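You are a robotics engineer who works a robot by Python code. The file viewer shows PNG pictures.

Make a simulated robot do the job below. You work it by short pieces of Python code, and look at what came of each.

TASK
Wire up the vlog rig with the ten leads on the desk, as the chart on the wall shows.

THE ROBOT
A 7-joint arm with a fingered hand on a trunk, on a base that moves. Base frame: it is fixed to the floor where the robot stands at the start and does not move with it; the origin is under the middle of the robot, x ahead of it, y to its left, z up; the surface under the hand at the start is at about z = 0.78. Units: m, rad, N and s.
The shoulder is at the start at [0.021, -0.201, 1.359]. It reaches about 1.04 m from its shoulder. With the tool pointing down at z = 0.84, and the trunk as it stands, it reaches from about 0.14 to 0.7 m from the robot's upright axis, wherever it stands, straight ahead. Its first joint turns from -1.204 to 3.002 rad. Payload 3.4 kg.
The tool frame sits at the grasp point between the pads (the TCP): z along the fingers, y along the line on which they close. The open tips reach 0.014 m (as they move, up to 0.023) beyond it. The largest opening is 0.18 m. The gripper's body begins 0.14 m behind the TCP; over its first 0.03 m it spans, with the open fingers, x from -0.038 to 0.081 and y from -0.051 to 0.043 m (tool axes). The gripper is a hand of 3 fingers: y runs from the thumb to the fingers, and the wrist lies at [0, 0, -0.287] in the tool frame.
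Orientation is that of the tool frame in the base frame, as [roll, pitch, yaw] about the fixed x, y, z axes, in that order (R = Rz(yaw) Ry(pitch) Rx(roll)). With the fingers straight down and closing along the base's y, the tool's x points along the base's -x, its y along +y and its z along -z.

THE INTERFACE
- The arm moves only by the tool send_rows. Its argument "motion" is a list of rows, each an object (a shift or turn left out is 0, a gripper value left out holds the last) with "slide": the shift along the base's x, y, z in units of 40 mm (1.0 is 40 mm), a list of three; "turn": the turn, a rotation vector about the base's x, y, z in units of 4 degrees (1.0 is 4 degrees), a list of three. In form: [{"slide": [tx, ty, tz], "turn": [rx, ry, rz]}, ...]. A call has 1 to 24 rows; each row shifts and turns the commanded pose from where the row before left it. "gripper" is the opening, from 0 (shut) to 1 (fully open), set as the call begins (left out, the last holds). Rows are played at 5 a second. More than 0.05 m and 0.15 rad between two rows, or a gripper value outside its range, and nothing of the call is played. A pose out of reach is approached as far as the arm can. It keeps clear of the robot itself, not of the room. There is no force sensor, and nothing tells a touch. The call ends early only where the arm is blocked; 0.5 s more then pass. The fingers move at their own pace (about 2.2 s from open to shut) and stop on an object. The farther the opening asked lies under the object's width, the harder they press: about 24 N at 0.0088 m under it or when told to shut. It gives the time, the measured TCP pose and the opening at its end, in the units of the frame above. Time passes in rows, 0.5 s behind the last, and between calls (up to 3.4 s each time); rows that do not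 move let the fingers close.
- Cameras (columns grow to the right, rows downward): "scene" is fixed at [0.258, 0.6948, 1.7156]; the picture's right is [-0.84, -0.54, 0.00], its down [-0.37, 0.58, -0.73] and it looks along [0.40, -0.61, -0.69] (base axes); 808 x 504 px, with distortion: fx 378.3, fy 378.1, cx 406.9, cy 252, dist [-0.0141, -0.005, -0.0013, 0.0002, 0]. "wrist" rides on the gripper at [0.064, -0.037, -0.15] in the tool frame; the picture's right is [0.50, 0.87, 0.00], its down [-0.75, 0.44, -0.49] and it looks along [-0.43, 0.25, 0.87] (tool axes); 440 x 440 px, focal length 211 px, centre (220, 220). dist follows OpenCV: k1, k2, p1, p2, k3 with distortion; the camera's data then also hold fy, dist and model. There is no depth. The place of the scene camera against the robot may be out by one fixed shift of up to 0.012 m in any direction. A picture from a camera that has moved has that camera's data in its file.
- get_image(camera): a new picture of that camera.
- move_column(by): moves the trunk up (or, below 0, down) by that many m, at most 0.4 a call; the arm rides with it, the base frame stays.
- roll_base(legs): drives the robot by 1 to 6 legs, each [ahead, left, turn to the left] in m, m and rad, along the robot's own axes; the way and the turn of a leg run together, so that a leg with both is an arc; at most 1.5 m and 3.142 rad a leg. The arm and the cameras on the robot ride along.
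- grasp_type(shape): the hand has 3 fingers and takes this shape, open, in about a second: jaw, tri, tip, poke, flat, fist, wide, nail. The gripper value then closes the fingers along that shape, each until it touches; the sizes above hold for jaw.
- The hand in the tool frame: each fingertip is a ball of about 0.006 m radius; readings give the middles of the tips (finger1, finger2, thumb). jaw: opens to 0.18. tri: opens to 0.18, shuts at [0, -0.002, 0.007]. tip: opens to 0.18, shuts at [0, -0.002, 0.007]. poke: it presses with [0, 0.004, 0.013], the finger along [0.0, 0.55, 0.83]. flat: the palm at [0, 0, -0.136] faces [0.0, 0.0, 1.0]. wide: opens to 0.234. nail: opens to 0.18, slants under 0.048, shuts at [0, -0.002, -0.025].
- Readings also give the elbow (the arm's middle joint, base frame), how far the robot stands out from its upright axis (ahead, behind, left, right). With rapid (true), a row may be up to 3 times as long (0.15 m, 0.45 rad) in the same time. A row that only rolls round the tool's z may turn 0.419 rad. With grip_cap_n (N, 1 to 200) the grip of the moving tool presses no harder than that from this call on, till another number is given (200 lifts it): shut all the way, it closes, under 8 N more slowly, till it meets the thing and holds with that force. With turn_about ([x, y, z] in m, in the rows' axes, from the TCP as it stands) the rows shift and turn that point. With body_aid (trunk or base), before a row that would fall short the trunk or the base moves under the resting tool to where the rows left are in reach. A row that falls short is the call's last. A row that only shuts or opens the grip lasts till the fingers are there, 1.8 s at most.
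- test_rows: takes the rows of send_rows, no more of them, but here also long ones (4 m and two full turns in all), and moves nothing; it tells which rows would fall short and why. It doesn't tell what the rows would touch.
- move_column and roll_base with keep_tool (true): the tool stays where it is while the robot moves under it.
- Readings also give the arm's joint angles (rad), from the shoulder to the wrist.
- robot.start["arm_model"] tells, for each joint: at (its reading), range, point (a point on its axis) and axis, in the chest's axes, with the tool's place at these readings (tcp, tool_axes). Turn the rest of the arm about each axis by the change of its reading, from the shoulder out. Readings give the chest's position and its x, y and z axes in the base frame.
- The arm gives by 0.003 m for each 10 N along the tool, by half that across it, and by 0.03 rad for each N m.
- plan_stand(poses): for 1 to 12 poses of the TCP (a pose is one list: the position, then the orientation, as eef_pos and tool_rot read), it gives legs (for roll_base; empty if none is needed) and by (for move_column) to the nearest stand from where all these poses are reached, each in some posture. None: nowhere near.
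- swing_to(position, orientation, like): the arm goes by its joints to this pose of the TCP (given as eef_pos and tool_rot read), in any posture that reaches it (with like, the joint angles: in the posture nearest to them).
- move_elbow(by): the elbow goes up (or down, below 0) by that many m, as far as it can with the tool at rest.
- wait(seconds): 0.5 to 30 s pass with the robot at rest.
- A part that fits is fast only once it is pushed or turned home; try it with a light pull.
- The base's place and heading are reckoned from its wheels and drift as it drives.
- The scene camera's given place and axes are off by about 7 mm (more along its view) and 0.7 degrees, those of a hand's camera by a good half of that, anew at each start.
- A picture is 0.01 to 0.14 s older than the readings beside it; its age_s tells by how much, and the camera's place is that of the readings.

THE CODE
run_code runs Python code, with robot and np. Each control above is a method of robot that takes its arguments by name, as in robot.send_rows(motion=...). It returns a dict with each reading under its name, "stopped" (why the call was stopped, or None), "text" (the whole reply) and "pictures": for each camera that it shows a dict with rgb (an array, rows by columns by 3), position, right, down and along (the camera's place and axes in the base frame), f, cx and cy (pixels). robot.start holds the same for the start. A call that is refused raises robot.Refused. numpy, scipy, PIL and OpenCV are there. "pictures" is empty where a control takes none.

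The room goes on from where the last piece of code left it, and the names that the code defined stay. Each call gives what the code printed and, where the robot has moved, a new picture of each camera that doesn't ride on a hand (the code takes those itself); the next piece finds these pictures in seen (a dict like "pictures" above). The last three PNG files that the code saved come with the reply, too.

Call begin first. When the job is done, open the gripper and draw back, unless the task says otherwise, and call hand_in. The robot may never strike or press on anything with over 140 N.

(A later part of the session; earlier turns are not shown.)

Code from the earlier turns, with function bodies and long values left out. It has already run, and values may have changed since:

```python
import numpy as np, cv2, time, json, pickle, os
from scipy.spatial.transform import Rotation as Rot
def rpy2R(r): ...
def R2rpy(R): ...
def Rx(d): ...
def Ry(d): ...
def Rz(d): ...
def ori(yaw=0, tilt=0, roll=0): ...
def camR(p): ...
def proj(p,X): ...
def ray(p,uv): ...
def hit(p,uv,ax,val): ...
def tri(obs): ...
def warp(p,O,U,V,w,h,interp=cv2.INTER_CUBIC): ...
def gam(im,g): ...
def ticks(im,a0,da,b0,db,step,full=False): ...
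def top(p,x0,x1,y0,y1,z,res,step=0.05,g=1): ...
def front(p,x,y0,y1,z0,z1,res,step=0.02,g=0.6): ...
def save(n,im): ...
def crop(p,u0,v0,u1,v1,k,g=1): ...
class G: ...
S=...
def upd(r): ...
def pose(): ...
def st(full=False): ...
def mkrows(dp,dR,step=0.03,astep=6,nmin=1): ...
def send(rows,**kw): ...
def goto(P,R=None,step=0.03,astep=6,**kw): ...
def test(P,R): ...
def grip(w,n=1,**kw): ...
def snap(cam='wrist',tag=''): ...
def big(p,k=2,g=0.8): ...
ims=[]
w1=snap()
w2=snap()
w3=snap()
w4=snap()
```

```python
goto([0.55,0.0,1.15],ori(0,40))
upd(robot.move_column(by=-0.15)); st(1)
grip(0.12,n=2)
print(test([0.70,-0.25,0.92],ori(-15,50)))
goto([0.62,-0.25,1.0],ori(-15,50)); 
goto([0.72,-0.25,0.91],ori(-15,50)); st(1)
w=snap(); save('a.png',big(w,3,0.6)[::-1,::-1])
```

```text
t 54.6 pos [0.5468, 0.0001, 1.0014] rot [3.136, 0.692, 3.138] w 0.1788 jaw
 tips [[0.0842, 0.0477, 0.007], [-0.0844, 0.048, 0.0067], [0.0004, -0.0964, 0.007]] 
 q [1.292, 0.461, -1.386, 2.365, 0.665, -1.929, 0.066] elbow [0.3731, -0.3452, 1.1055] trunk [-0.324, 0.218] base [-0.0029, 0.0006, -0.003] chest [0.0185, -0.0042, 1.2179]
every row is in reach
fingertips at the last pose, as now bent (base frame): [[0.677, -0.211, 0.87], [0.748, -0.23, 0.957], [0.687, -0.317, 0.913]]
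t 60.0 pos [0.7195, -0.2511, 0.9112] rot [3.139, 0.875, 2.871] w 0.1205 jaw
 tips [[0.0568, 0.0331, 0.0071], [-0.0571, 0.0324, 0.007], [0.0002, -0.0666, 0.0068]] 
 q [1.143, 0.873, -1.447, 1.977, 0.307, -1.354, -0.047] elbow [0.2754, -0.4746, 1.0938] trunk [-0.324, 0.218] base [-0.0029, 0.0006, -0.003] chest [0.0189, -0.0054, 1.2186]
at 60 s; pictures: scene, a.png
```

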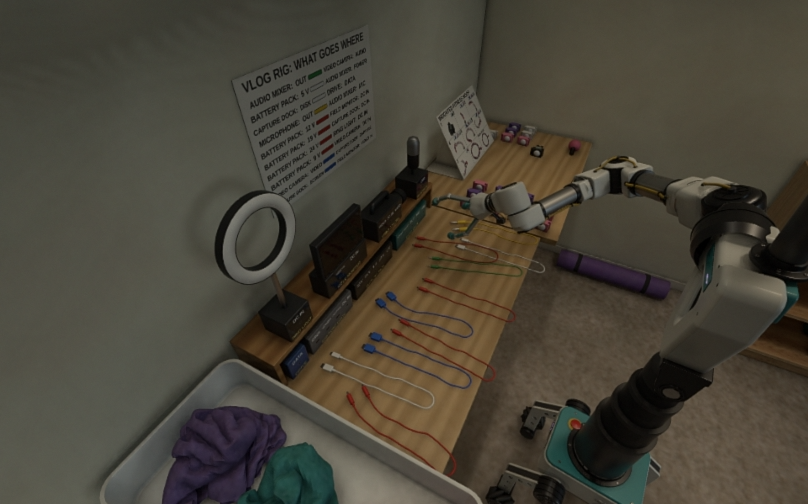

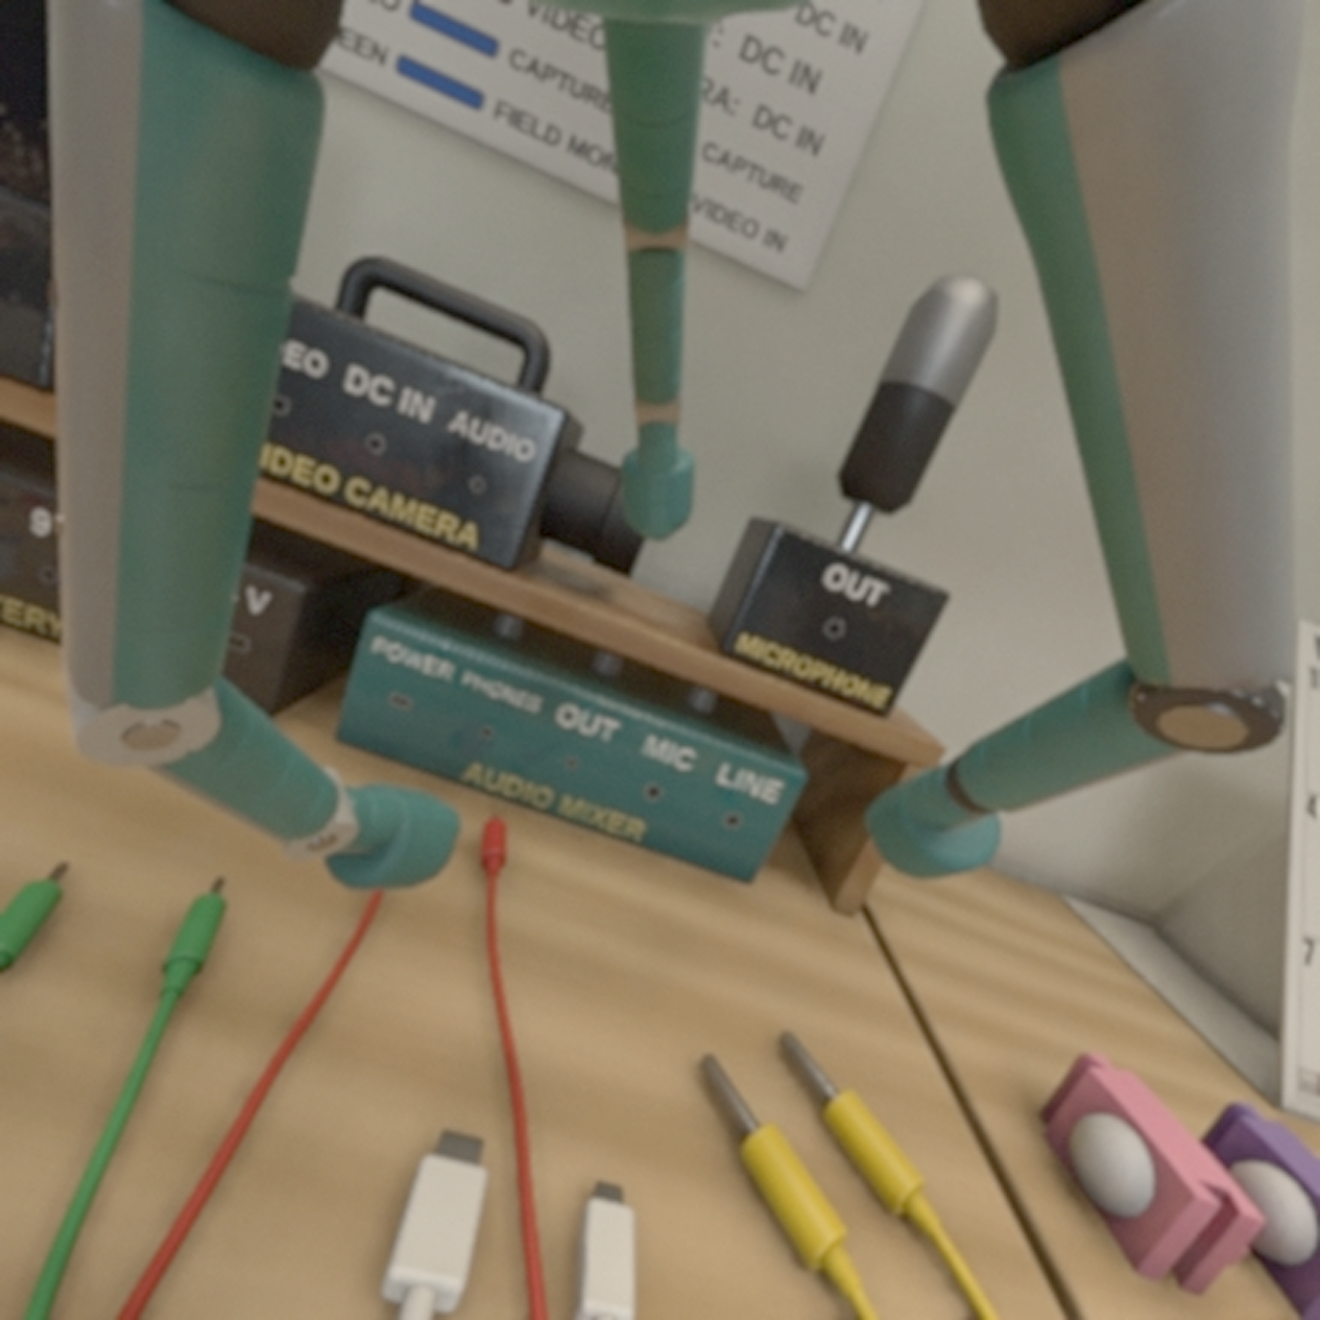

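```python
def xf(y): return 0.828-0.08*y
surv=[S.pics[-1]['id']]
plan=[(-0.33,0.10,0.90,-10,55),(-0.30,0.10,0.97,-30,45),(-0.20,0.09,0.96,10,50),(-0.16,0.09,0.89,-20,55),(-0.08,0.09,0.97,-20,50),(-0.05,0.09,0.885,0,55),(0.03,0.09,0.89,-20,55),(0.06,0.09,0.97,0,50)]
for y,d,z,yaw,t in plan:
    P=[xf(y)-d,y,z];R=ori(yaw,t)
    tt=test(P,R)
    if not tt.startswith('every'): print(y,tt); continue
    goto(P,R); w=snap(tag='surv'); surv.append(w['id']); print(w['id'],S.r['eef_pos'],S.r['joint angles'],S.r['elbow'])
ims=[big(S.pics[i],1,0.6)[::-1,::-1] for i in surv[1:]]
while len(ims)<8: ims.append(ims[0]*0)
save('a.png',np.vstack([np.hstack(ims[:4]),np.hstack(ims[4:])]))
for y in (0.15,0.22,0.3): print(test([xf(y)-0.09,y,0.92],ori(0,55)))
```

```text
18 [0.7552, -0.3293, 0.8983] [1.107, 1.016, -1.456, 1.848, 0.22, -0.995, -0.112] [0.237, -0.5113, 1.1069]
19 [0.7512, -0.3007, 0.9715] [1.293, 0.782, -1.365, 1.819, 0.545, -1.567, -0.049] [0.3184, -0.4464, 1.1269]
goto err [-0.0021 -0.0036 -0.0006] [-0.1602 -0.0666  0.0242]
20 [0.7561, -0.1964, 0.9606] [1.248, 0.925, -1.405, 1.944, 0.565, -1.0, -0.49] [0.2756, -0.4894, 1.1235]
21 [0.7505, -0.1625, 0.8891] [1.098, 0.583, -1.461, 1.772, 0.14, -1.491, 0.056] [0.3293, -0.3857, 1.052]
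22 [0.7445, -0.0817, 0.9717] [1.232, 0.405, -1.379, 1.778, 0.346, -1.712, -0.016] [0.3783, -0.3198, 1.0831]
23 [0.74, -0.0488, 0.8832] [1.105, 0.538, -1.52, 1.812, 0.113, -1.283, -0.077] [0.3383, -0.3733, 1.0467]
24 [0.7371, 0.0287, 0.89] [1.114, 0.14, -1.501, 1.51, 0.119, -1.667, 0.11] [0.373, -0.2231, 1.0313]
25 [0.7335, 0.0612, 0.9707] [1.227, 0.265, -1.407, 1.751, 0.33, -1.539, -0.178] [0.3888, -0.2716, 1.0766]
every row is in reach
fingertips at the last pose, as now bent (base frame): [[0.698, 0.183, 0.869], [0.763, 0.183, 0.962], [0.731, 0.083, 0.916]]
every row is in reach
fingertips at the last pose, as now bent (base frame): [[0.692, 0.253, 0.868], [0.758, 0.253, 0.962], [0.725, 0.153, 0.916]]
every row is in reach
fingertips at the last pose, as now bent (base frame): [[0.686, 0.333, 0.869], [0.751, 0.334, 0.962], [0.719, 0.233, 0.916]]
at 74 s; pictures: scene, a.png
```

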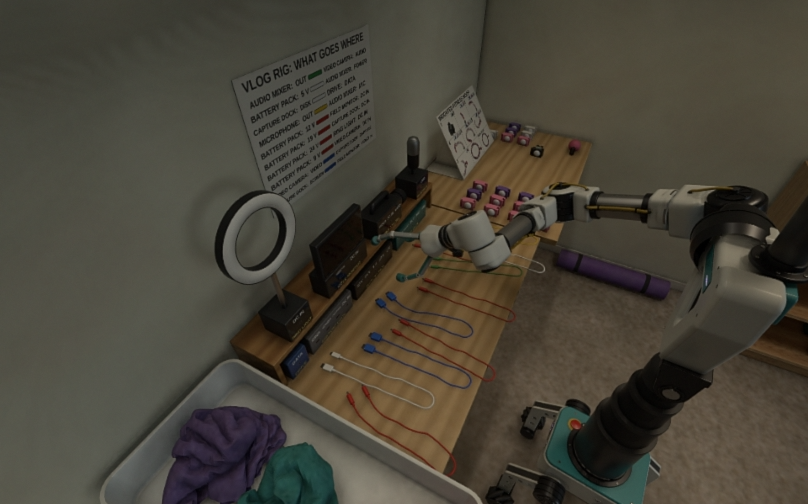

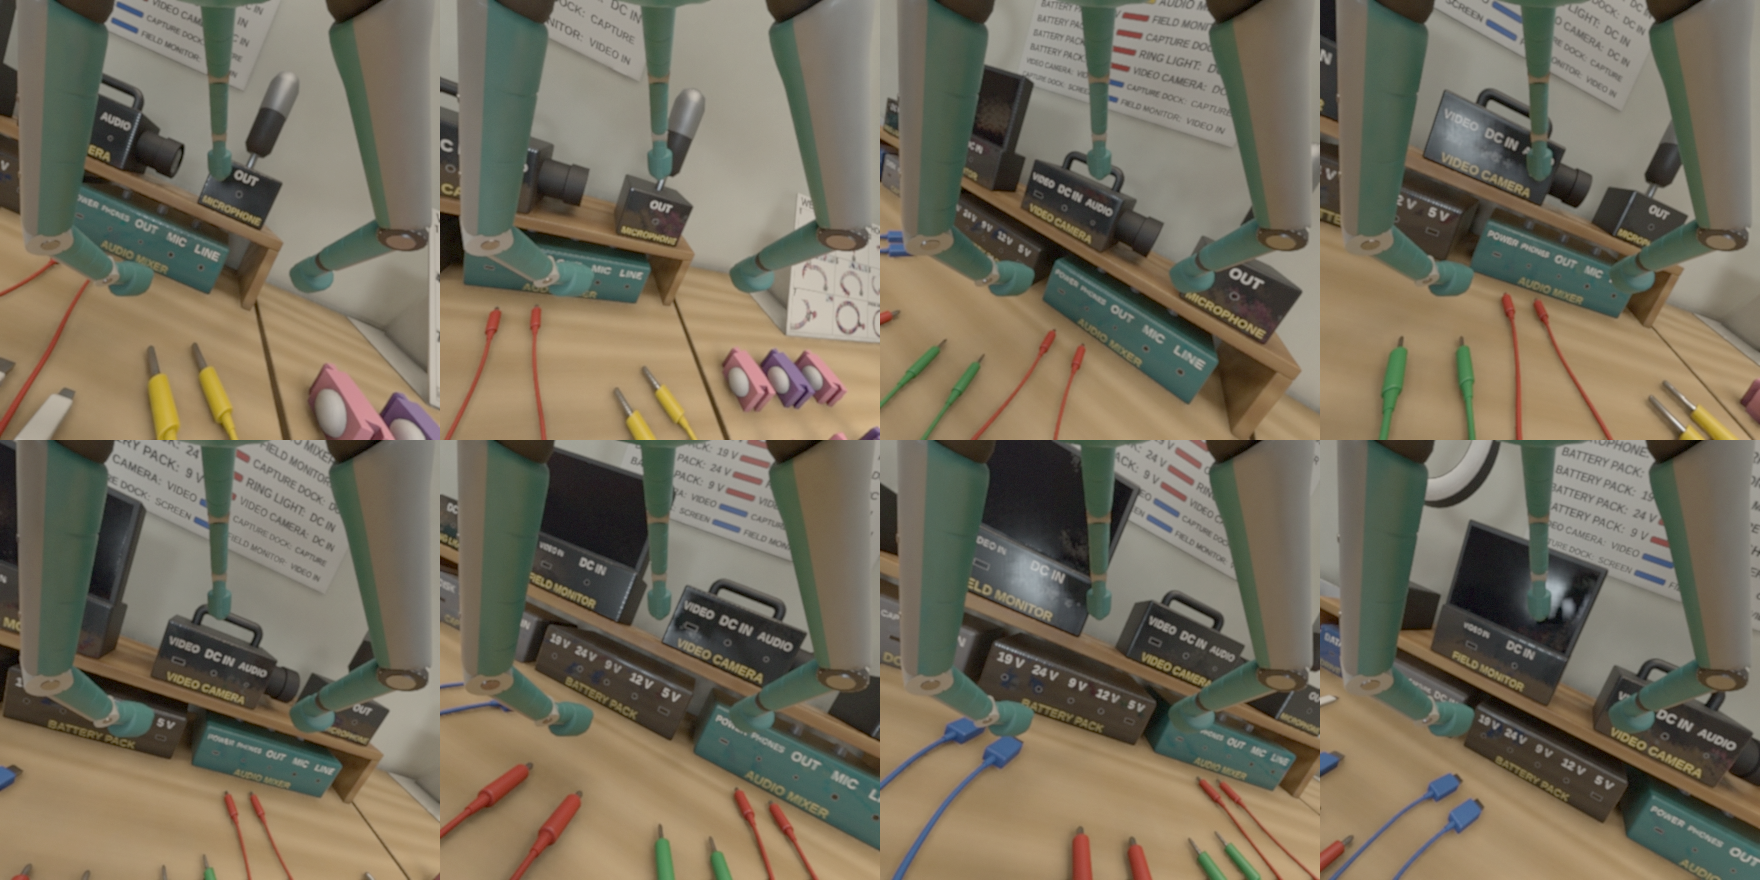

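```python
n0=len(surv)
plan=[(0.12,0.09,0.89,-5,55),(0.15,0.10,0.97,-15,50),(0.20,0.09,0.885,10,55),(0.24,0.10,0.97,15,50),(0.28,0.09,0.89,0,55),(0.30,0.10,0.97,5,50),(0.33,0.09,0.89,20,55),(0.25,0.12,0.93,25,45)]
for y,d,z,yaw,t in plan:
    P=[xf(y)-d,y,z];R=ori(yaw,t)
    tt=test(P,R)
    if not tt.startswith('every'): print(y,tt); continue
    goto(P,R); w=snap(tag='surv'); surv.append(w['id']); print(w['id'],S.r['eef_pos'],S.r['joint angles'],S.r['elbow'])
ims=[big(S.pics[i],1,0.6)[::-1,::-1] for i in surv[n0:]]
while len(ims)<8: ims.append(ims[0]*0)
save('a.png',np.vstack([np.hstack(ims[:4]),np.hstack(ims[4:])]))
for i in surv:
    p=S.pics[i];R=rpy2R(p['r']['tool_rot'])
    print(i,R.T@(p['position']-p['r']['eef_pos']),Rot.from_matrix(R.T@camR(p)).as_rotvec(degrees=True))
```

```text
26 [0.7261, 0.1197, 0.8891] [1.131, 0.089, -1.55, 1.524, 0.12, -1.508, 0.01] [0.3776, -0.201, 1.0343]
27 [0.7167, 0.1498, 0.9696] [1.237, -0.105, -1.421, 1.403, 0.276, -1.758, 0.009] [0.3928, -0.131, 1.0783]
28 [0.7221, 0.1989, 0.8847] [1.152, 0.049, -1.592, 1.48, 0.145, -1.285, -0.105] [0.3786, -0.1872, 1.04]
29 [0.7072, 0.2428, 0.9708] [1.29, -0.021, -1.485, 1.527, 0.391, -1.384, -0.26] [0.3982, -0.1604, 1.0912]
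30 [0.7157, 0.2779, 0.8902] [1.169, -0.276, -1.616, 1.115, 0.168, -1.384, 0.014] [0.3612, -0.0682, 1.0554]
31 [0.7051, 0.3021, 0.9699] [1.288, -0.283, -1.484, 1.216, 0.347, -1.464, -0.161] [0.3758, -0.0607, 1.1005]
32 [0.7126, 0.3285, 0.8899] [1.185, -0.195, -1.63, 1.201, 0.201, -1.108, -0.183] [0.372, -0.0963, 1.0578]
33 [0.6885, 0.249, 0.9302] [1.279, 0.04, -1.515, 1.569, 0.511, -1.251, -0.389] [0.3991, -0.1833, 1.0895]
17 [ 0.0635 -0.0364 -0.1515] [-26.7601 -15.3512  58.5401]
18 [ 0.0626 -0.0347 -0.1507] [-26.5845 -15.4442  58.5982]
19 [ 0.065  -0.0352 -0.1505] [-26.6987 -15.3706  58.7543]
20 [ 0.0653 -0.0372 -0.1511] [-26.698  -15.6385  58.7178]
21 [ 0.0631 -0.0366 -0.1512] [-26.7551 -15.2616  58.6499]
22 [ 0.0645 -0.0362 -0.1511] [-26.8151 -15.4905  58.6639]
23 [ 0.064  -0.0364 -0.15  ] [-26.6919 -15.4682  58.4915]
24 [ 0.0644 -0.0353 -0.1517] [-26.6612 -15.618   58.5194]
25 [ 0.0639 -0.0363 -0.1497] [-26.8316 -15.4075  58.6181]
26 [ 0.0641 -0.0356 -0.1505] [-26.7018 -15.3812  58.5311]
27 [ 0.0624 -0.0363 -0.1505] [-26.5716 -15.1402  58.6554]
28 [ 0.0631 -0.0373 -0.1504] [-26.8976 -15.4207  58.6226]
29 [ 0.0614 -0.0372 -0.1499] [-26.6797 -15.306   58.5477]
30 [ 0.0631 -0.0357 -0.1495] [-26.818  -15.4198  58.5967]
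31 [ 0.0638 -0.0392 -0.1488] [-26.6507 -15.2769  58.6026]
32 [ 0.0651 -0.0368 -0.1503] [-26.6713 -15.5983  58.5482]
33 [ 0.063  -0.0358 -0.1507] [-26.7233 -15.2715  58.6609]
at 85 s; pictures: scene, a.png
```

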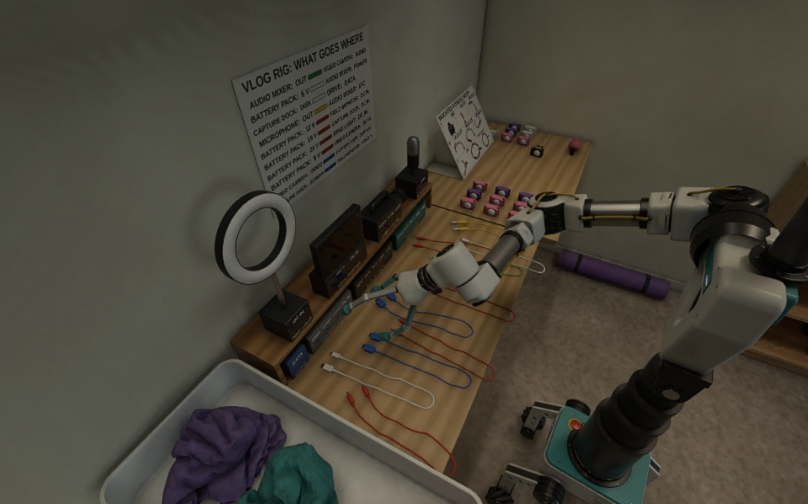

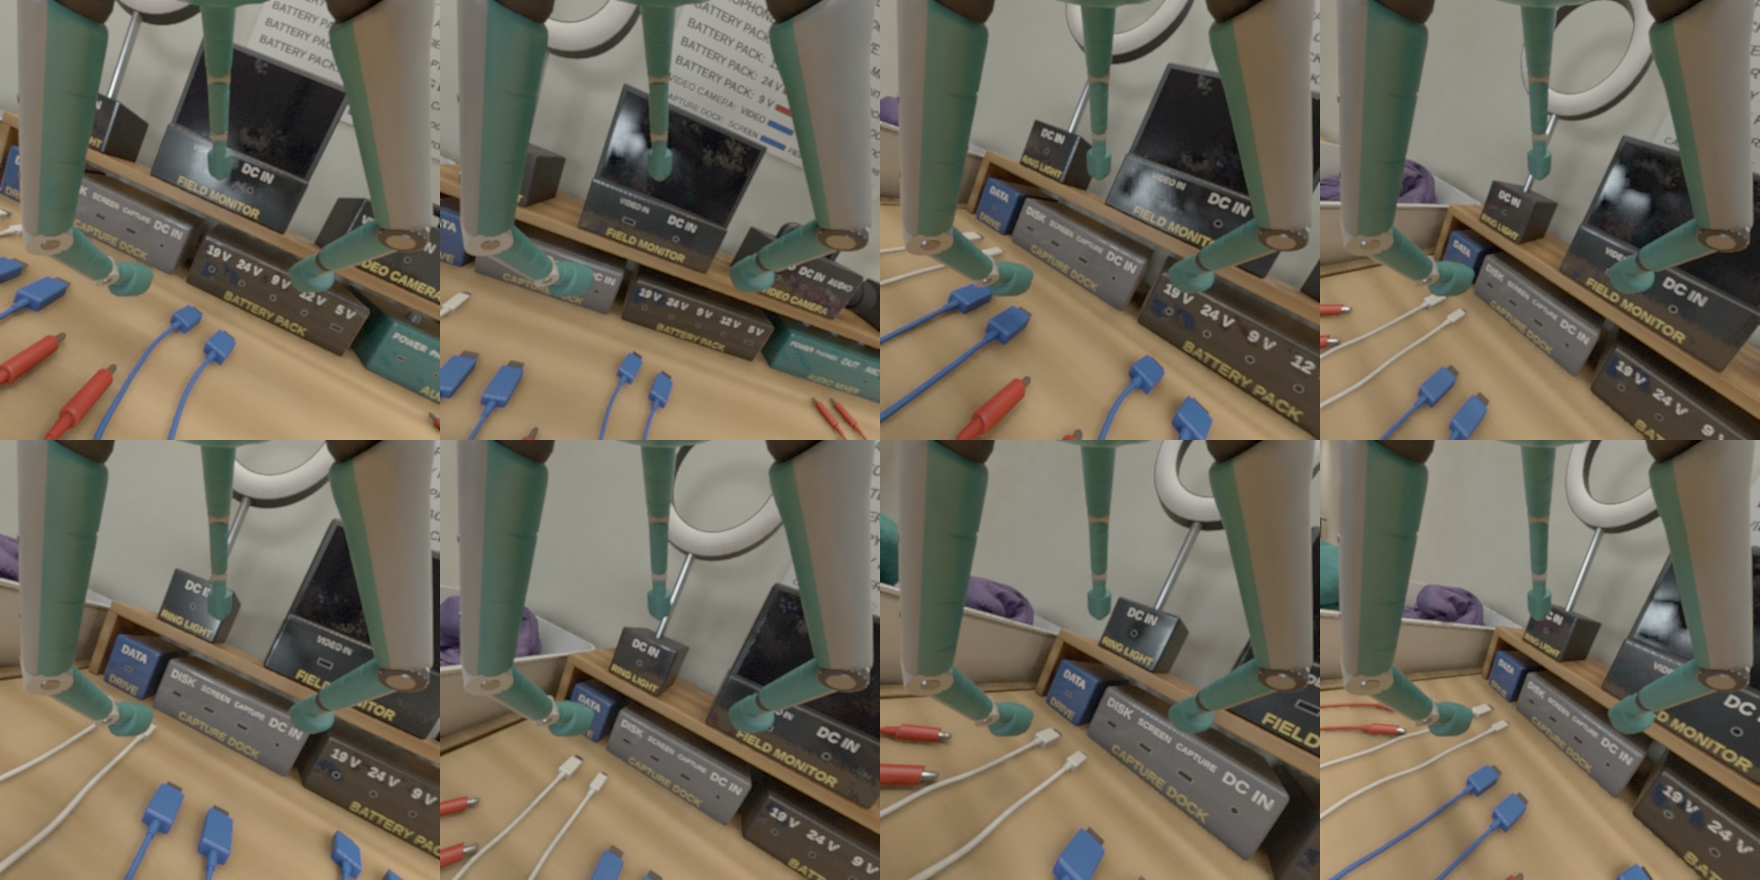

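```python
DY=4.5; RD=Rz(DY)
def frontD(p,u,v0,v1,z0,z1,res,RD_=None):
    Q=RD if RD_ is None else RD_
    return warp(p,Q@[u,v1,z1],Q@[0,-res,0],[0,0,-res],int(round((v1-v0)/res)),int(round((z1-z0)/res)))
def gray(im): return cv2.cvtColor(im,cv2.COLOR_RGB2GRAY).astype(np.float32)
def hp(g,s=6): return g-cv2.GaussianBlur(g,(0,0),s)
rows=[]
for ids,v0,v1 in (((17,20,21),-0.48,-0.13),((23,24,25),-0.26,0.09),((28,30,32),0.05,0.40)):
    rows.append(np.hstack([ticks(gam(frontD(S.pics[i],0.835,v0,v1,0.77,0.98,0.0006),0.6),v1,-0.0006,0.98,-0.0006,0.05) for i in ids]))
save('a.png',np.vstack(rows))
```

```text
at 85 s; pictures: a.png
```

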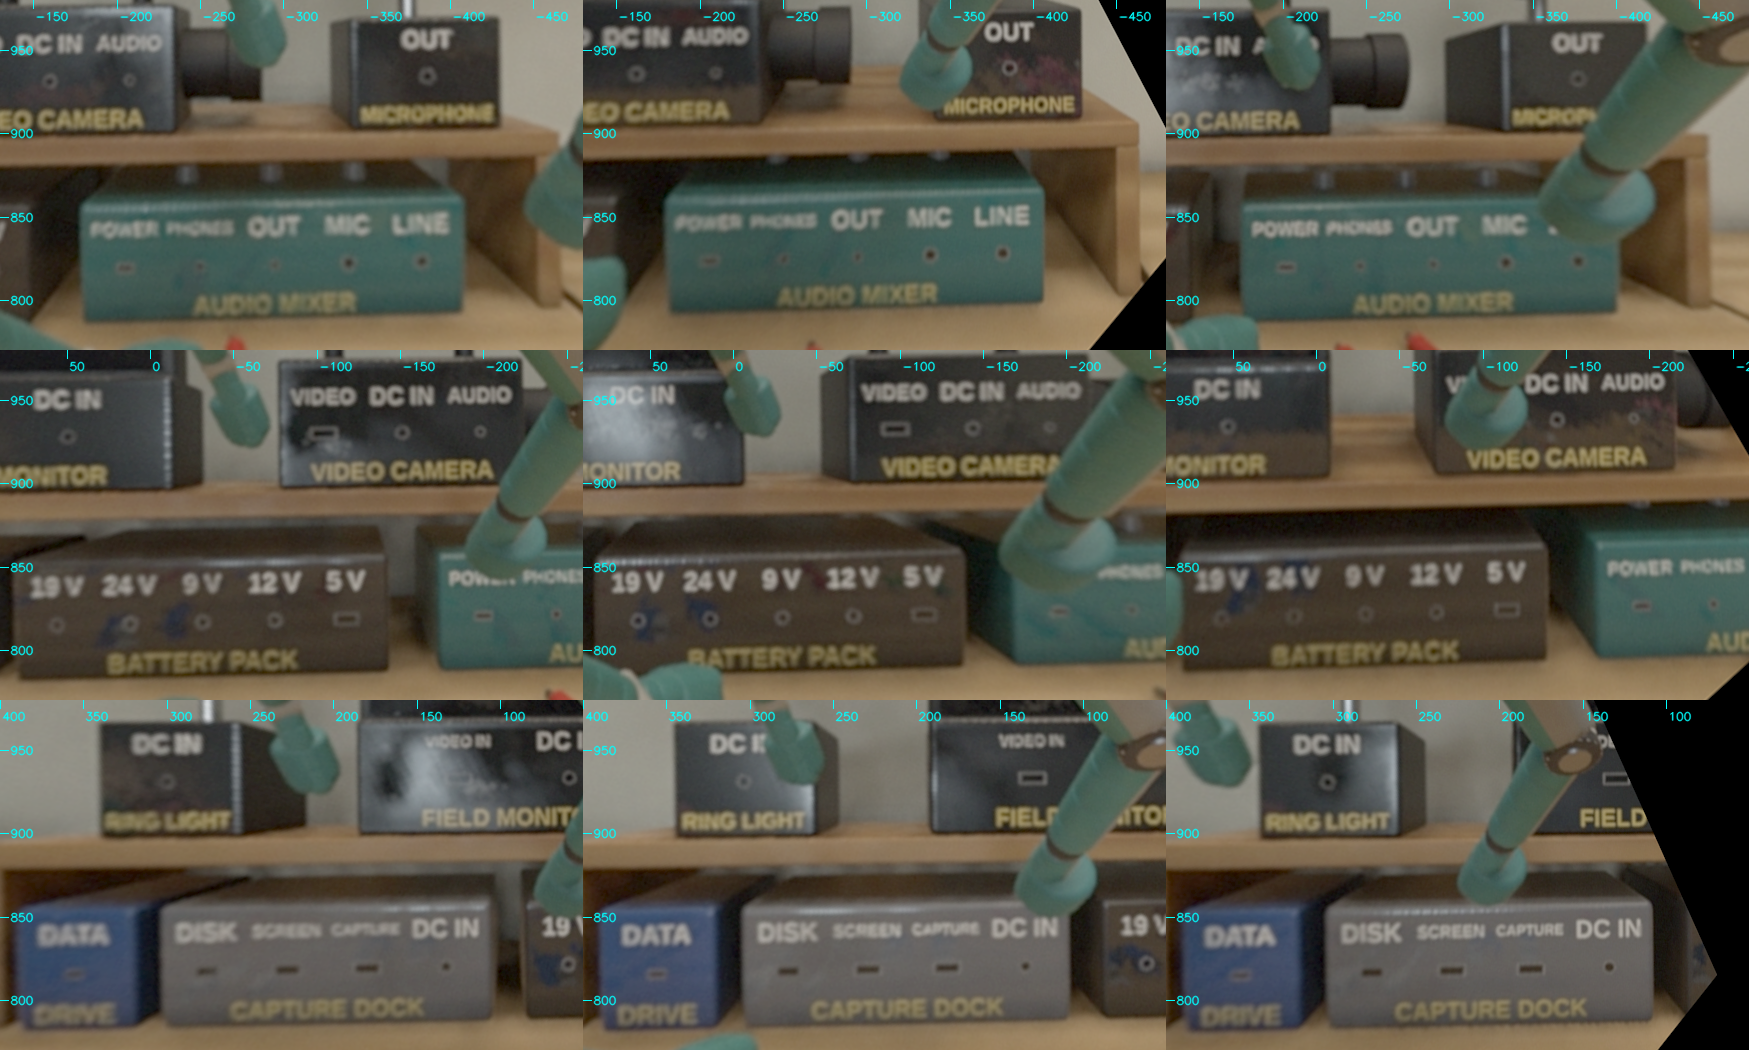

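```python
lib2=r'''
def gray(im): return cv2.cvtColor(np.ascontiguousarray(im),cv2.COLOR_RGB2GRAY).astype(np.float32)
def hp(g,s=6): return g-cv2.GaussianBlur(g,(0,0),s)
def corr(p,he):
    # hand-eye corrected copy; he=[t(3) cam axes, rotvec(3) cam axes, df, dcx, dcy]
    q=dict(p);R=camR(p);U,_,Vt=np.linalg.svd(R);R=U@Vt
    q['position']=p['position']+R@he[:3];R2=R@Rot.from_rotvec(he[3:6]).as_matrix()
    q['right'],q['down'],q['along']=R2.T
    if len(he)>6: q['f']=p['f']+he[6];q['cx']=p['cx']+he[7];q['cy']=p['cy']+he[8]
    return q
def subpix(m):
    i,j=np.unravel_index(np.argmax(m),m.shape)
    if i in(0,m.shape[0]-1) or j in(0,m.shape[1]-1): return None
    gx=(m[i,j+1]-m[i,j-1])/2;gy=(m[i+1,j]-m[i-1,j])/2
    H=np.array([[m[i,j+1]-2*m[i,j]+m[i,j-1],(m[i+1,j+1]-m[i+1,j-1]-m[i-1,j+1]+m[i-1,j-1])/4],[0,m[i+1,j]-2*m[i,j]+m[i-1,j]]]);H[1,0]=H[0,1]
    if np.linalg.det(H)<=1e-10: return None
    d=-np.linalg.solve(H,[gx,gy])
    if np.abs(d).max()>1.2: return None
    return j+d[0],i+d[1],m[i,j]
def patch(p,X,U,V,w,h,res):
    O=np.array(X)-U*res*(w-1)/2-V*res*(h-1)/2
    return warp(p,O,U*res,V*res,w,h)
def inview(p,X,m=8):
    uv=proj(p,X); H,W=p['rgb'].shape[:2]
    return ((X-p['position'])@p['along']>0.05) and m<uv[0]<W-m and m<uv[1]<H-m
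def match(p,T,X,U,V,res,sr,chan=None):
    h,w=T.shape
    I=patch(p,X,U,V,w+2*sr,h+2*sr,res); I=hp(gray(gam(I,0.7)),0.004/res)
    r=subpix(cv2.matchTemplate(I,T,cv2.TM_CCOEFF_NORMED))
    if r is None: return None
    Xm=X+U*res*(r[0]-sr)+V*res*(r[1]-sr)
    return proj(p,Xm),r[2]
def templ(p,X,U,V,w,h,res):
    I=patch(p,X,U,V,w+40,h+40,res); return hp(gray(gam(I,0.7)),0.004/res)[20:-20,20:-20]
'''
open('lib2.py','w').write(lib2); exec(lib2)
U=RD@[0,-1,0];V=np.array([0,0,-1.])
# (device, ref picture, v list, z) read from the rectified views at u=0.835
F0=[('mixer',17,[-0.195,-0.213,-0.24,-0.258,-0.293,-0.338,-0.382],0.843),('mixer',17,[-0.26,-0.285,-0.31,-0.332],0.798),('mic',17,[-0.386],0.956),('mic',17,[-0.362,-0.386,-0.41],0.911),
('cam',23,[-0.103,-0.14,-0.16,-0.197],0.952),('cam',23,[-0.11,-0.135,-0.165,-0.19],0.907),('bat',23,[0.056,0.012,-0.031,-0.074,-0.117],0.839),('bat',23,[0.012,-0.015,-0.04,-0.072],0.793),
('mon',23,[0.048],0.95),('mon',23,[0.075,0.04],0.904),('mon',30,[0.13],0.955),('mon',28,[0.135,0.105,0.075],0.909),
('dock',32,[0.277,0.235,0.218,0.19,0.172,0.14,0.125],0.841),('dock',32,[0.245,0.22,0.19,0.165],0.795),('ring',32,[0.313,0.295],0.953),('ring',32,[0.325,0.303,0.28],0.906),('drive',32,[0.365,0.347],0.838),('drive',32,[0.365,0.347],0.791)]
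feats=[]
for dv,i,vs,z in F0:
    for v in vs: feats.append(dict(dev=dv,ref=i,X=RD@[0.835,v,z]))
# depth search along the reference ray
res=0.0005
for f in feats:
    p=S.pics[f['ref']];uv=proj(p,f['X']);best=None
    for u in np.arange(0.825,0.885,0.01):
        d=ray(p,uv);n=RD[:,0];X=p['position']+d*(u-p['position']@n)/(d@n)
        T=templ(p,X,U,V,48,32,res);obs=[]
        for i in surv:
            q=S.pics[i]
            if not inview(q,X) or np.linalg.norm(X-q['position'])>0.42: continue
            m=match(q,T,X,U,V,res,10)
            if m and m[1]>0.7: obs.append((i,m[0],m[1]))
        sc=sum(o[2]-0.6 for o in obs)
        if best is None or sc>best[0]: best=(sc,X,obs)
    f['obs']=best[2]
    if len(f['obs'])>=2:
        f['X'],e=tri([(S.pics[i],uv) for i,uv,_ in f['obs']])
        print(f['dev'],len(f['obs']),RD.T@f['X'],np.round(np.sqrt(np.mean(np.square(e))),2))
    else: print(f['dev'],'few')
```

```text
mixer 7 [ 0.8446 -0.1924  0.8415] 0.88
mixer 7 [ 0.8448 -0.2107  0.841 ] 1.11
mixer 8 [ 0.8446 -0.2382  0.8411] 1.01
mixer 8 [ 0.8454 -0.2564  0.8409] 1.01
mixer 7 [ 0.8453 -0.2926  0.8404] 0.82
mixer 7 [ 0.8458 -0.3395  0.8393] 0.98
mixer 4 [ 0.8445 -0.385   0.8392] 0.95
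mixer 7 [ 0.8444 -0.2588  0.7945] 0.86
mixer 7 [ 0.845  -0.2844  0.7942] 0.82
mixer 5 [ 0.8463 -0.3105  0.7934] 0.58
mixer 7 [ 0.8459 -0.3331  0.7928] 0.89
mic 6 [ 0.8551 -0.3923  0.9558] 0.8
mic 6 [ 0.8542 -0.3667  0.9079] 0.83
mic 6 [ 0.8548 -0.3922  0.9078] 0.81
mic 4 [ 0.8528 -0.4172  0.9078] 0.85
cam 5 [ 0.8494 -0.1022  0.9545] 0.69
cam 8 [ 0.8511 -0.1413  0.9548] 0.88
cam 8 [ 0.8517 -0.1625  0.9548] 0.84
cam 7 [ 0.8522 -0.2019  0.9542] 0.97
cam 7 [ 0.8502 -0.1093  0.9069] 0.82
cam 9 [ 0.8511 -0.1359  0.9072] 0.94
cam 9 [ 0.8519 -0.1678  0.9072] 0.94
cam 9 [ 0.8525 -0.1944  0.9063] 0.99
bat 5 [0.8421 0.0593 0.8393] 1.05
bat 4 [0.8409 0.0145 0.839 ] 0.56
bat 6 [ 0.8401 -0.0291  0.8385] 0.87
bat 7 [ 0.8414 -0.0731  0.8387] 0.87
bat 9 [ 0.8424 -0.1173  0.8377] 0.99
bat 5 [0.8409 0.0143 0.7917] 0.64
bat 6 [ 0.8408 -0.013   0.7915] 0.9
bat 5 [ 0.8422 -0.0385  0.7912] 0.64
bat 6 [ 0.8419 -0.0713  0.7919] 0.8
mon 5 [0.8464 0.0552 0.9536] 0.79
mon 5 [0.8461 0.0829 0.9055] 0.79
mon 5 [0.8468 0.0469 0.9055] 0.76
mon 5 [0.8451 0.1255 0.9544] 1.14
mon 8 [0.8457 0.1367 0.9076] 1.13
mon 8 [0.8469 0.1055 0.9068] 1.22
mon 8 [0.8477 0.0739 0.9067] 1.27
dock 6 [0.8338 0.276  0.842 ] 0.53
dock 7 [0.8357 0.2349 0.8405] 0.9
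dock 7 [0.8362 0.218  0.8403] 0.89
dock 9 [0.8372 0.1898 0.8392] 1.14
dock 8 [0.8373 0.1715 0.8396] 1.03
dock 9 [0.8379 0.1388 0.8392] 1.1
dock 8 [0.8383 0.1237 0.8393] 1.05
dock 8 [0.8353 0.2446 0.7944] 0.99
dock 7 [0.8365 0.22   0.7939] 0.96
dock 7 [0.8373 0.1899 0.7935] 0.97
dock 8 [0.8376 0.1643 0.7932] 1.04
ring 5 [0.8409 0.315  0.9541] 0.57
ring 6 [0.8407 0.2966 0.9542] 0.56
ring 6 [0.8404 0.3273 0.9062] 0.49
ring 6 [0.8409 0.305  0.9062] 0.53
ring 6 [0.8415 0.2816 0.9062] 0.55
drive 6 [0.8311 0.3617 0.8401] 0.45
drive 6 [0.832  0.3445 0.8397] 0.47
drive 4 [0.8343 0.3648 0.7919] 0.19
drive 4 [0.8344 0.347  0.7918] 0.24
at 85 s; pictures: none, as the robot has not moved
```

```python
from scipy.sparse import lil_matrix
def BA(feats,ids,sp=0.001,sa=0.002,perview=True,intr=False,sig=0.2,he0=None):
    fs=[f for f in feats if len(f['obs'])>=3]
    idx={i:k for k,i in enumerate(ids)}
    oi=np.array([idx[o[0]] for f in fs for o in f['obs']]);of=np.array([k for k,f in enumerate(fs) for o in f['obs']]);uv=np.array([o[1] for f in fs for o in f['obs']])
    P=np.array([S.pics[i]['position'] for i in ids]);Rs=Rot.from_matrix(np.array([camR(S.pics[i]) for i in ids]))
    nv=len(ids)
    def un(x): return x[:9],x[9:9+6*nv].reshape(-1,6),x[9+6*nv:].reshape(-1,3)
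    def fun(x):
        he,dv,X=un(x)
        C=P+Rs.apply(he[:3])+dv[:,:3];R=Rot.from_rotvec(dv[:,3:])*Rs*Rot.from_rotvec(he[3:6])
        Xc=R[oi].inv().apply(X[of]-C[oi]);q=Xc[:,:2]/Xc[:,2:]*(211.4+he[6])+220+he[7:9]
        k=1 if perview else 1000
        return np.r_[((q-uv)/sig).ravel(),(dv[:,:3]/sp*k).ravel(),(dv[:,3:]/sa*k).ravel(),he[:3]/0.004,he[3:6]/0.007,he[6]/(2 if intr else 1e-3),(he[7:9]+0.5)/(2 if intr else 1e-3)]
    x0=np.r_[np.zeros(7),-0.5,-0.5,np.zeros(6*nv),np.array([f['X'] for f in fs]).ravel()]
    n=len(uv);J=lil_matrix((2*n+6*nv+9,len(x0)))
    for k in range(n):
        J[2*k:2*k+2,:9]=1;J[2*k:2*k+2,9+6*oi[k]:15+6*oi[k]]=1;J[2*k:2*k+2,9+6*nv+3*of[k]:12+6*nv+3*of[k]]=1
    for v in range(nv):
        for a in range(3): J[2*n+3*v+a,9+6*v+a]=1;J[2*n+3*nv+3*v+a,9+6*v+3+a]=1
    for a in range(9): J[2*n+6*nv+a,a]=1
    from scipy.optimize._numdiff import approx_derivative
    x=x0.copy()
    from scipy.optimize._numdiff import group_columns
    J=J.tocsr();grp=group_columns(J)
    for it in range(12):
        r=fun(x);A=approx_derivative(fun,x,abs_step=1e-7,method='2-point',sparsity=(J,grp))
        w=np.ones(len(r));e=np.linalg.norm(r[:2*n].reshape(-1,2),axis=1);w[:2*n]=np.repeat(1/(1+(e/(2 if it>2 else 10))**2),2)
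        H=(A.T@A.multiply(w[:,None])).toarray();x=x-np.linalg.solve(H,A.T@(w*r))
    he,dv,X=un(x);e=np.linalg.norm(fun(x)[:2*n].reshape(-1,2),axis=1)*sig
    sd=np.sqrt(np.diag(np.linalg.inv(H))[:9])
    print('n',n,'med',np.median(e).round(3),'90%',np.percentile(e,90).round(3),'he mm',he[:3]*1000,'deg',np.degrees(he[3:6]),he[6:],'\n  sd',sd[:3]*1000,np.degrees(sd[3:6]),sd[6:],'view sd',dv[:,:3].std(0)*1000,np.degrees(dv[:,3:].std(0)))
    return he,dv,X,fs
BA(feats,surv,perview=False);BA(feats,surv,perview=False,intr=True);BA(feats,surv,intr=True);he,dv,X,fs=BA(feats,surv)
for k,i in enumerate(surv):
    p=S.pics[i];R=rpy2R(p['r']['tool_rot'])
    print(i,dv[k,:3]*1000,np.degrees(dv[k,3:]),(np.array(p['r']['eef_pos'])+R@[0.0638,-0.0365,-0.1503]-p['position'])*1000)
```

```text
n 388 med 0.414 90% 1.219 he mm [ 2.3429 -6.6988 -0.7559] deg [0.3885 0.0285 0.6734] [ 0.  -0.5 -0.5] 
  sd [0.4405 0.9438 0.1702] [0.0394 0.0312 0.0113] [0.001 0.001 0.001] view sd [0. 0. 0.] [0. 0. 0.]
n 388 med 0.363 90% 1.338 he mm [ 0.4928 -6.0643 -2.5975] deg [ 0.1539 -0.1116  0.6844] [ 1.2753 -2.1587  1.0469] 
  sd [0.6261 0.9855 0.4776] [0.0646 0.041  0.0109] [0.4245 0.2469 0.2898] view sd [0. 0. 0.] [0. 0. 0.]
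n 388 med 0.05 90% 0.113 he mm [ 0.7526 -1.7549 -1.7938] deg [ 0.0507 -0.2278  0.7559] [-0.1247 -0.5149 -0.344 ] 
  sd [1.7289 2.8242 1.5331] [0.1272 0.1069 0.072 ] [0.6189 0.4156 0.4044] view sd [0.3227 0.5224 0.5351] [0.0542 0.0468 0.0358]
n 388 med 0.051 90% 0.114 he mm [ 0.6423 -1.8259 -1.9929] deg [ 0.0709 -0.219   0.7568] [-0.  -0.5 -0.5] 
  sd [1.5183 2.807  1.2262] [0.1169 0.1045 0.0714] [0.001 0.001 0.001] view sd [0.3239 0.5255 0.5347] [0.055  0.0472 0.0351]
17 [ 0.5225  0.4171 -0.4259] [ 0.0361  0.0263 -0.0079] [ 0.7381 -0.2988 -0.9884]
18 [-0.5288 -0.4857 -0.018 ] [ 0.0156 -0.0001 -0.0242] [-0.6126 -1.6902 -1.2474]
19 [0.0416 0.466  0.2976] [-0.0372 -0.0038  0.0307] [ 0.2298 -1.6657  0.7113]
20 [0.1384 0.298  0.0886] [-0.1009  0.0848 -0.0219] [1.3928 0.9689 0.6323]
21 [-0.0499 -0.1974 -0.3156] [-0.0184 -0.0613 -0.0441] [ 0.362   0.0112 -1.1171]
22 [-0.1206  0.3051 -0.2791] [-0.0591  0.032   0.0116] [ 0.9202 -0.6578  0.0232]
23 [ 0.1496 -0.0519  0.7689] [ 0.0919 -0.075  -0.0031] [-0.1226 -0.0865  0.2788]
24 [ 0.2556 -0.5497 -0.4884] [0.0838 0.0166 0.0227] [ 0.9676 -1.6536 -0.3136]
25 [-0.0996 -0.6159  0.8623] [-0.0173  0.0421  0.0023] [-0.4248 -0.1769  0.497 ]
26 [ 0.5257 -0.6272  0.7042] [ 0.0536 -0.0762 -0.0215] [ 0.2875 -0.9537  0.1285]
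27 [-0.3864  0.7376 -0.541 ] [-0.034  -0.0304  0.0085] [-0.7993 -0.0356 -1.234 ]
28 [-0.4525  0.3206 -0.7191] [-0.0728  0.0712  0.0112] [-0.4163  0.7248 -0.6495]
29 [-0.4412 -0.7292 -0.7094] [ 0.0092  0.0346 -0.0458] [-1.9409  0.2123 -1.6136]
30 [-0.1458 -0.6172 -0.356 ] [ 0.0035  0.0449 -0.0442] [-1.0295 -0.8352 -0.0786]
31 [0.0649 1.0199 0.6168] [-0.003  -0.0331  0.1055] [-1.3843  2.575   0.9798]
32 [0.4942 0.4011 0.6952] [ 0.0959 -0.0254  0.0197] [0.5381 0.5687 1.0519]
33 [ 0.0322 -0.0913 -0.1811] [-0.0094 -0.0281 -0.0035] [ 0.0134 -0.7225 -0.9032]
at 85 s; pictures: none, as the robot has not moved
```

```python
HE=he.copy()
goto([0.58,0.15,1.1],ori(20,50))
upd(robot.move_column(by=0.2)); st(1)
sc=S.pics[-1]; sc=snap('scene')
C=sc['position']+0.24*sc['along']+0.02*sc['right']*-3
print(C)
def Rfrom(z,x):
    z=np.array(z,float);z/=np.linalg.norm(z);x=np.array(x,float);x-=z*(x@z);x/=np.linalg.norm(x);return np.stack([x,np.cross(z,x),z],1)
Rv=Rfrom(-sc['right'],sc['down'])
print(Rv, ori(33,90))
print(test(C,Rv)); print(robot.plan_stand(poses=[list(C)+list(R2rpy(Rv))])['text'])
```

```text
t 90.8 pos [0.5815, 0.1508, 1.2993] rot [-3.135, 0.871, -2.787] w 0.1205 jaw
 tips [[0.0568, 0.0331, 0.0071], [-0.0571, 0.0324, 0.007], [0.0002, -0.0666, 0.0068]] 
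 q [1.297, 0.201, -1.279, 2.128, 0.564, -1.751, -0.302] elbow [0.3912, -0.2472, 1.3243] trunk [-0.524, 0.018] base [-0.003, 0.0006, -0.003] chest [0.0039, -0.0033, 1.4168]
[0.4032 0.5813 1.5506]
[[-0.3743 -0.3952  0.8389]
 [ 0.5768  0.6091  0.5443]
 [-0.7261  0.6876 -0.    ]] [[-0.     -0.5446  0.8387]
 [-0.      0.8387  0.5446]
 [-1.      0.     -0.    ]]
would fall short: row 9, 10, 11 (row 9: joint 2 at its end (1 is at the shoulder); short by 0.027 m and 0.052 rad; no clear posture reaches the last pose from here; it does with the base 0.0 m ahead and 0.1 to the left and the trunk moved by -0.15; it does with the tool turned by [0.0, 0.017, 0.524] rad about the base axes; with body_aid the robot looks for a place from which the rows are in reach)
fingertips at the last pose, as now bent (base frame): [[0.372, 0.638, 1.532], [0.415, 0.573, 1.615], [0.433, 0.545, 1.505]]
legs: [[0.0, 0.15, 0.0]]
by: 0.0
at 91 s; pictures: scene
```

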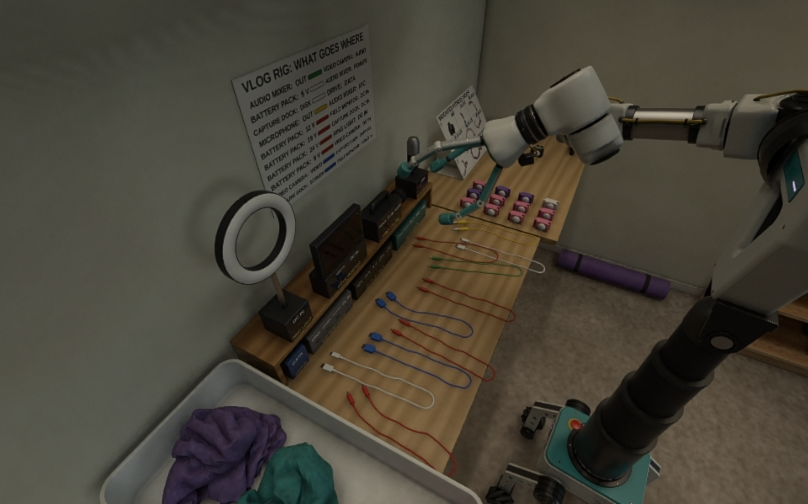

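```python
grip(0.018,n=2)
d=np.array([0.7,-0.45,-0.55]);d/=np.linalg.norm(d)
C=sc['position']+0.2*d
z=np.array([0.5,0.86,0.0]);z-=d*(z@d)
Rv=Rfrom(z,np.cross(z,d)*-1)
if Rv[2,0]>0: Rv=Rv@Rz(180)
print(C,Rv,Rv.T@d)
t=test(C,Rv);print(t)
if t.startswith('every'):
    goto(C,Rv);st(1);h1=snap('scene')
    save('a.png',big(h1,2,0.6))
```

```text
[0.3984 0.6046 1.6053] [[-0.477  -0.7018  0.5292]
 [ 0.2773  0.4511  0.8483]
 [-0.834   0.5514 -0.0206]] [ 0. -1. -0.]
would fall short: row 12 (row 12: joint 2 at its end (1 is at the shoulder); short by 0.026 m and 0.035 rad; no clear posture reaches the last pose from here; it does with the base 0.071 m ahead and 0.071 to the left; it does with the tool turned by [-0.035, 0.035, 0.262] rad about the base axes; with body_aid the robot looks for a place from which the rows are in reach)
fingertips at the last pose, as now bent (base frame): [[0.392, 0.617, 1.598], [0.403, 0.61, 1.62], [0.413, 0.603, 1.596]]
at 94 s; pictures: scene
```

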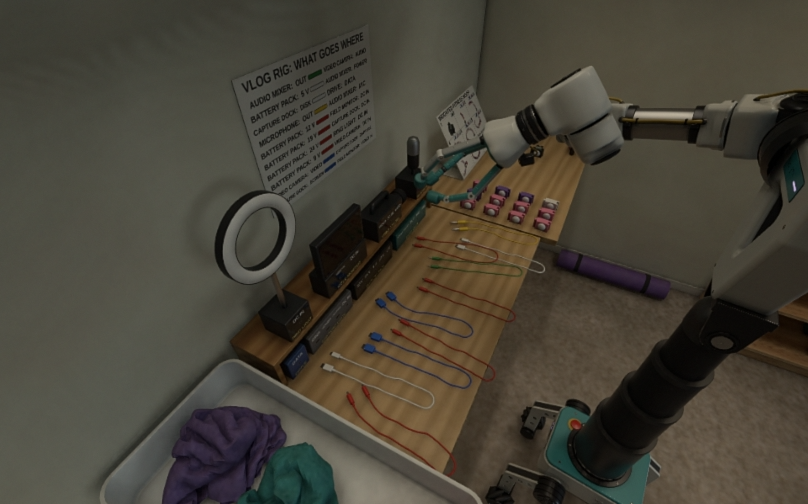

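```python
d=np.array([0.72,-0.40,-0.57]);d/=np.linalg.norm(d)
for dist in (0.2,0.23,0.26):
    C=sc['position']+dist*d
    z=np.array([0.38,0.92,-0.1]);z-=d*(z@d)
    Rv=Rfrom(z,np.cross(z,d)*-1)
    if Rv[2,0]>0: Rv=Rv@Rz(180)
    t=test(C,Rv);print(dist,C,t[:200])
    if t.startswith('every'): break
else:
    d=np.array([0.66,-0.5,-0.57]);d/=np.linalg.norm(d);C=sc['position']+0.24*d
    z=np.array([0.35,0.92,-0.1]);Rv=Rfrom(z,np.cross(z,d)*-1)
    if Rv[2,0]>0: Rv=Rv@Rz(180)
    t=test(C,Rv);print(C,t[:200])
if t.startswith('every'):
    goto(C,Rv);st(1);h1=snap('scene');print(Rv.T@d)
    save('a.png',big(h1,2,0.6))
```

```text
0.2 [0.4018 0.6149 1.6018] would fall short: row 12 (row 12: joint 2 at its end (1 is at the shoulder); short by 0.013 m and 0.017 rad; no clear posture reaches the last pose from here; it does with the base 0.071 m ahead and 0
0.23 [0.4233 0.603  1.5847] every row is in reach
fingertips at the last pose, as now bent (base frame): [[0.415, 0.614, 1.577], [0.429, 0.61, 1.599], [0.438, 0.603, 1.575]]
goto err [-0.0002  0.0038 -0.0023] [-0.0585  0.1449 -0.0848]
t 98.8 pos [0.4235, 0.5992, 1.587] rot [1.778, 0.952, 2.89] w 0.0178 jaw
 tips [[0.0132, 0.0088, 0.0071], [-0.0138, 0.008, 0.0065], [-0.0004, -0.0147, 0.007]] 
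 q [1.979, -0.405, -1.522, 1.358, 0.552, -0.621, 0.494] elbow [0.3314, -0.017, 1.5536] trunk [-0.524, 0.018] base [-0.0029, 0.0006, -0.003] chest [0.0031, 0.0004, 1.4165]
[ 0. -1. -0.]
at 99 s; pictures: scene, a.png
```

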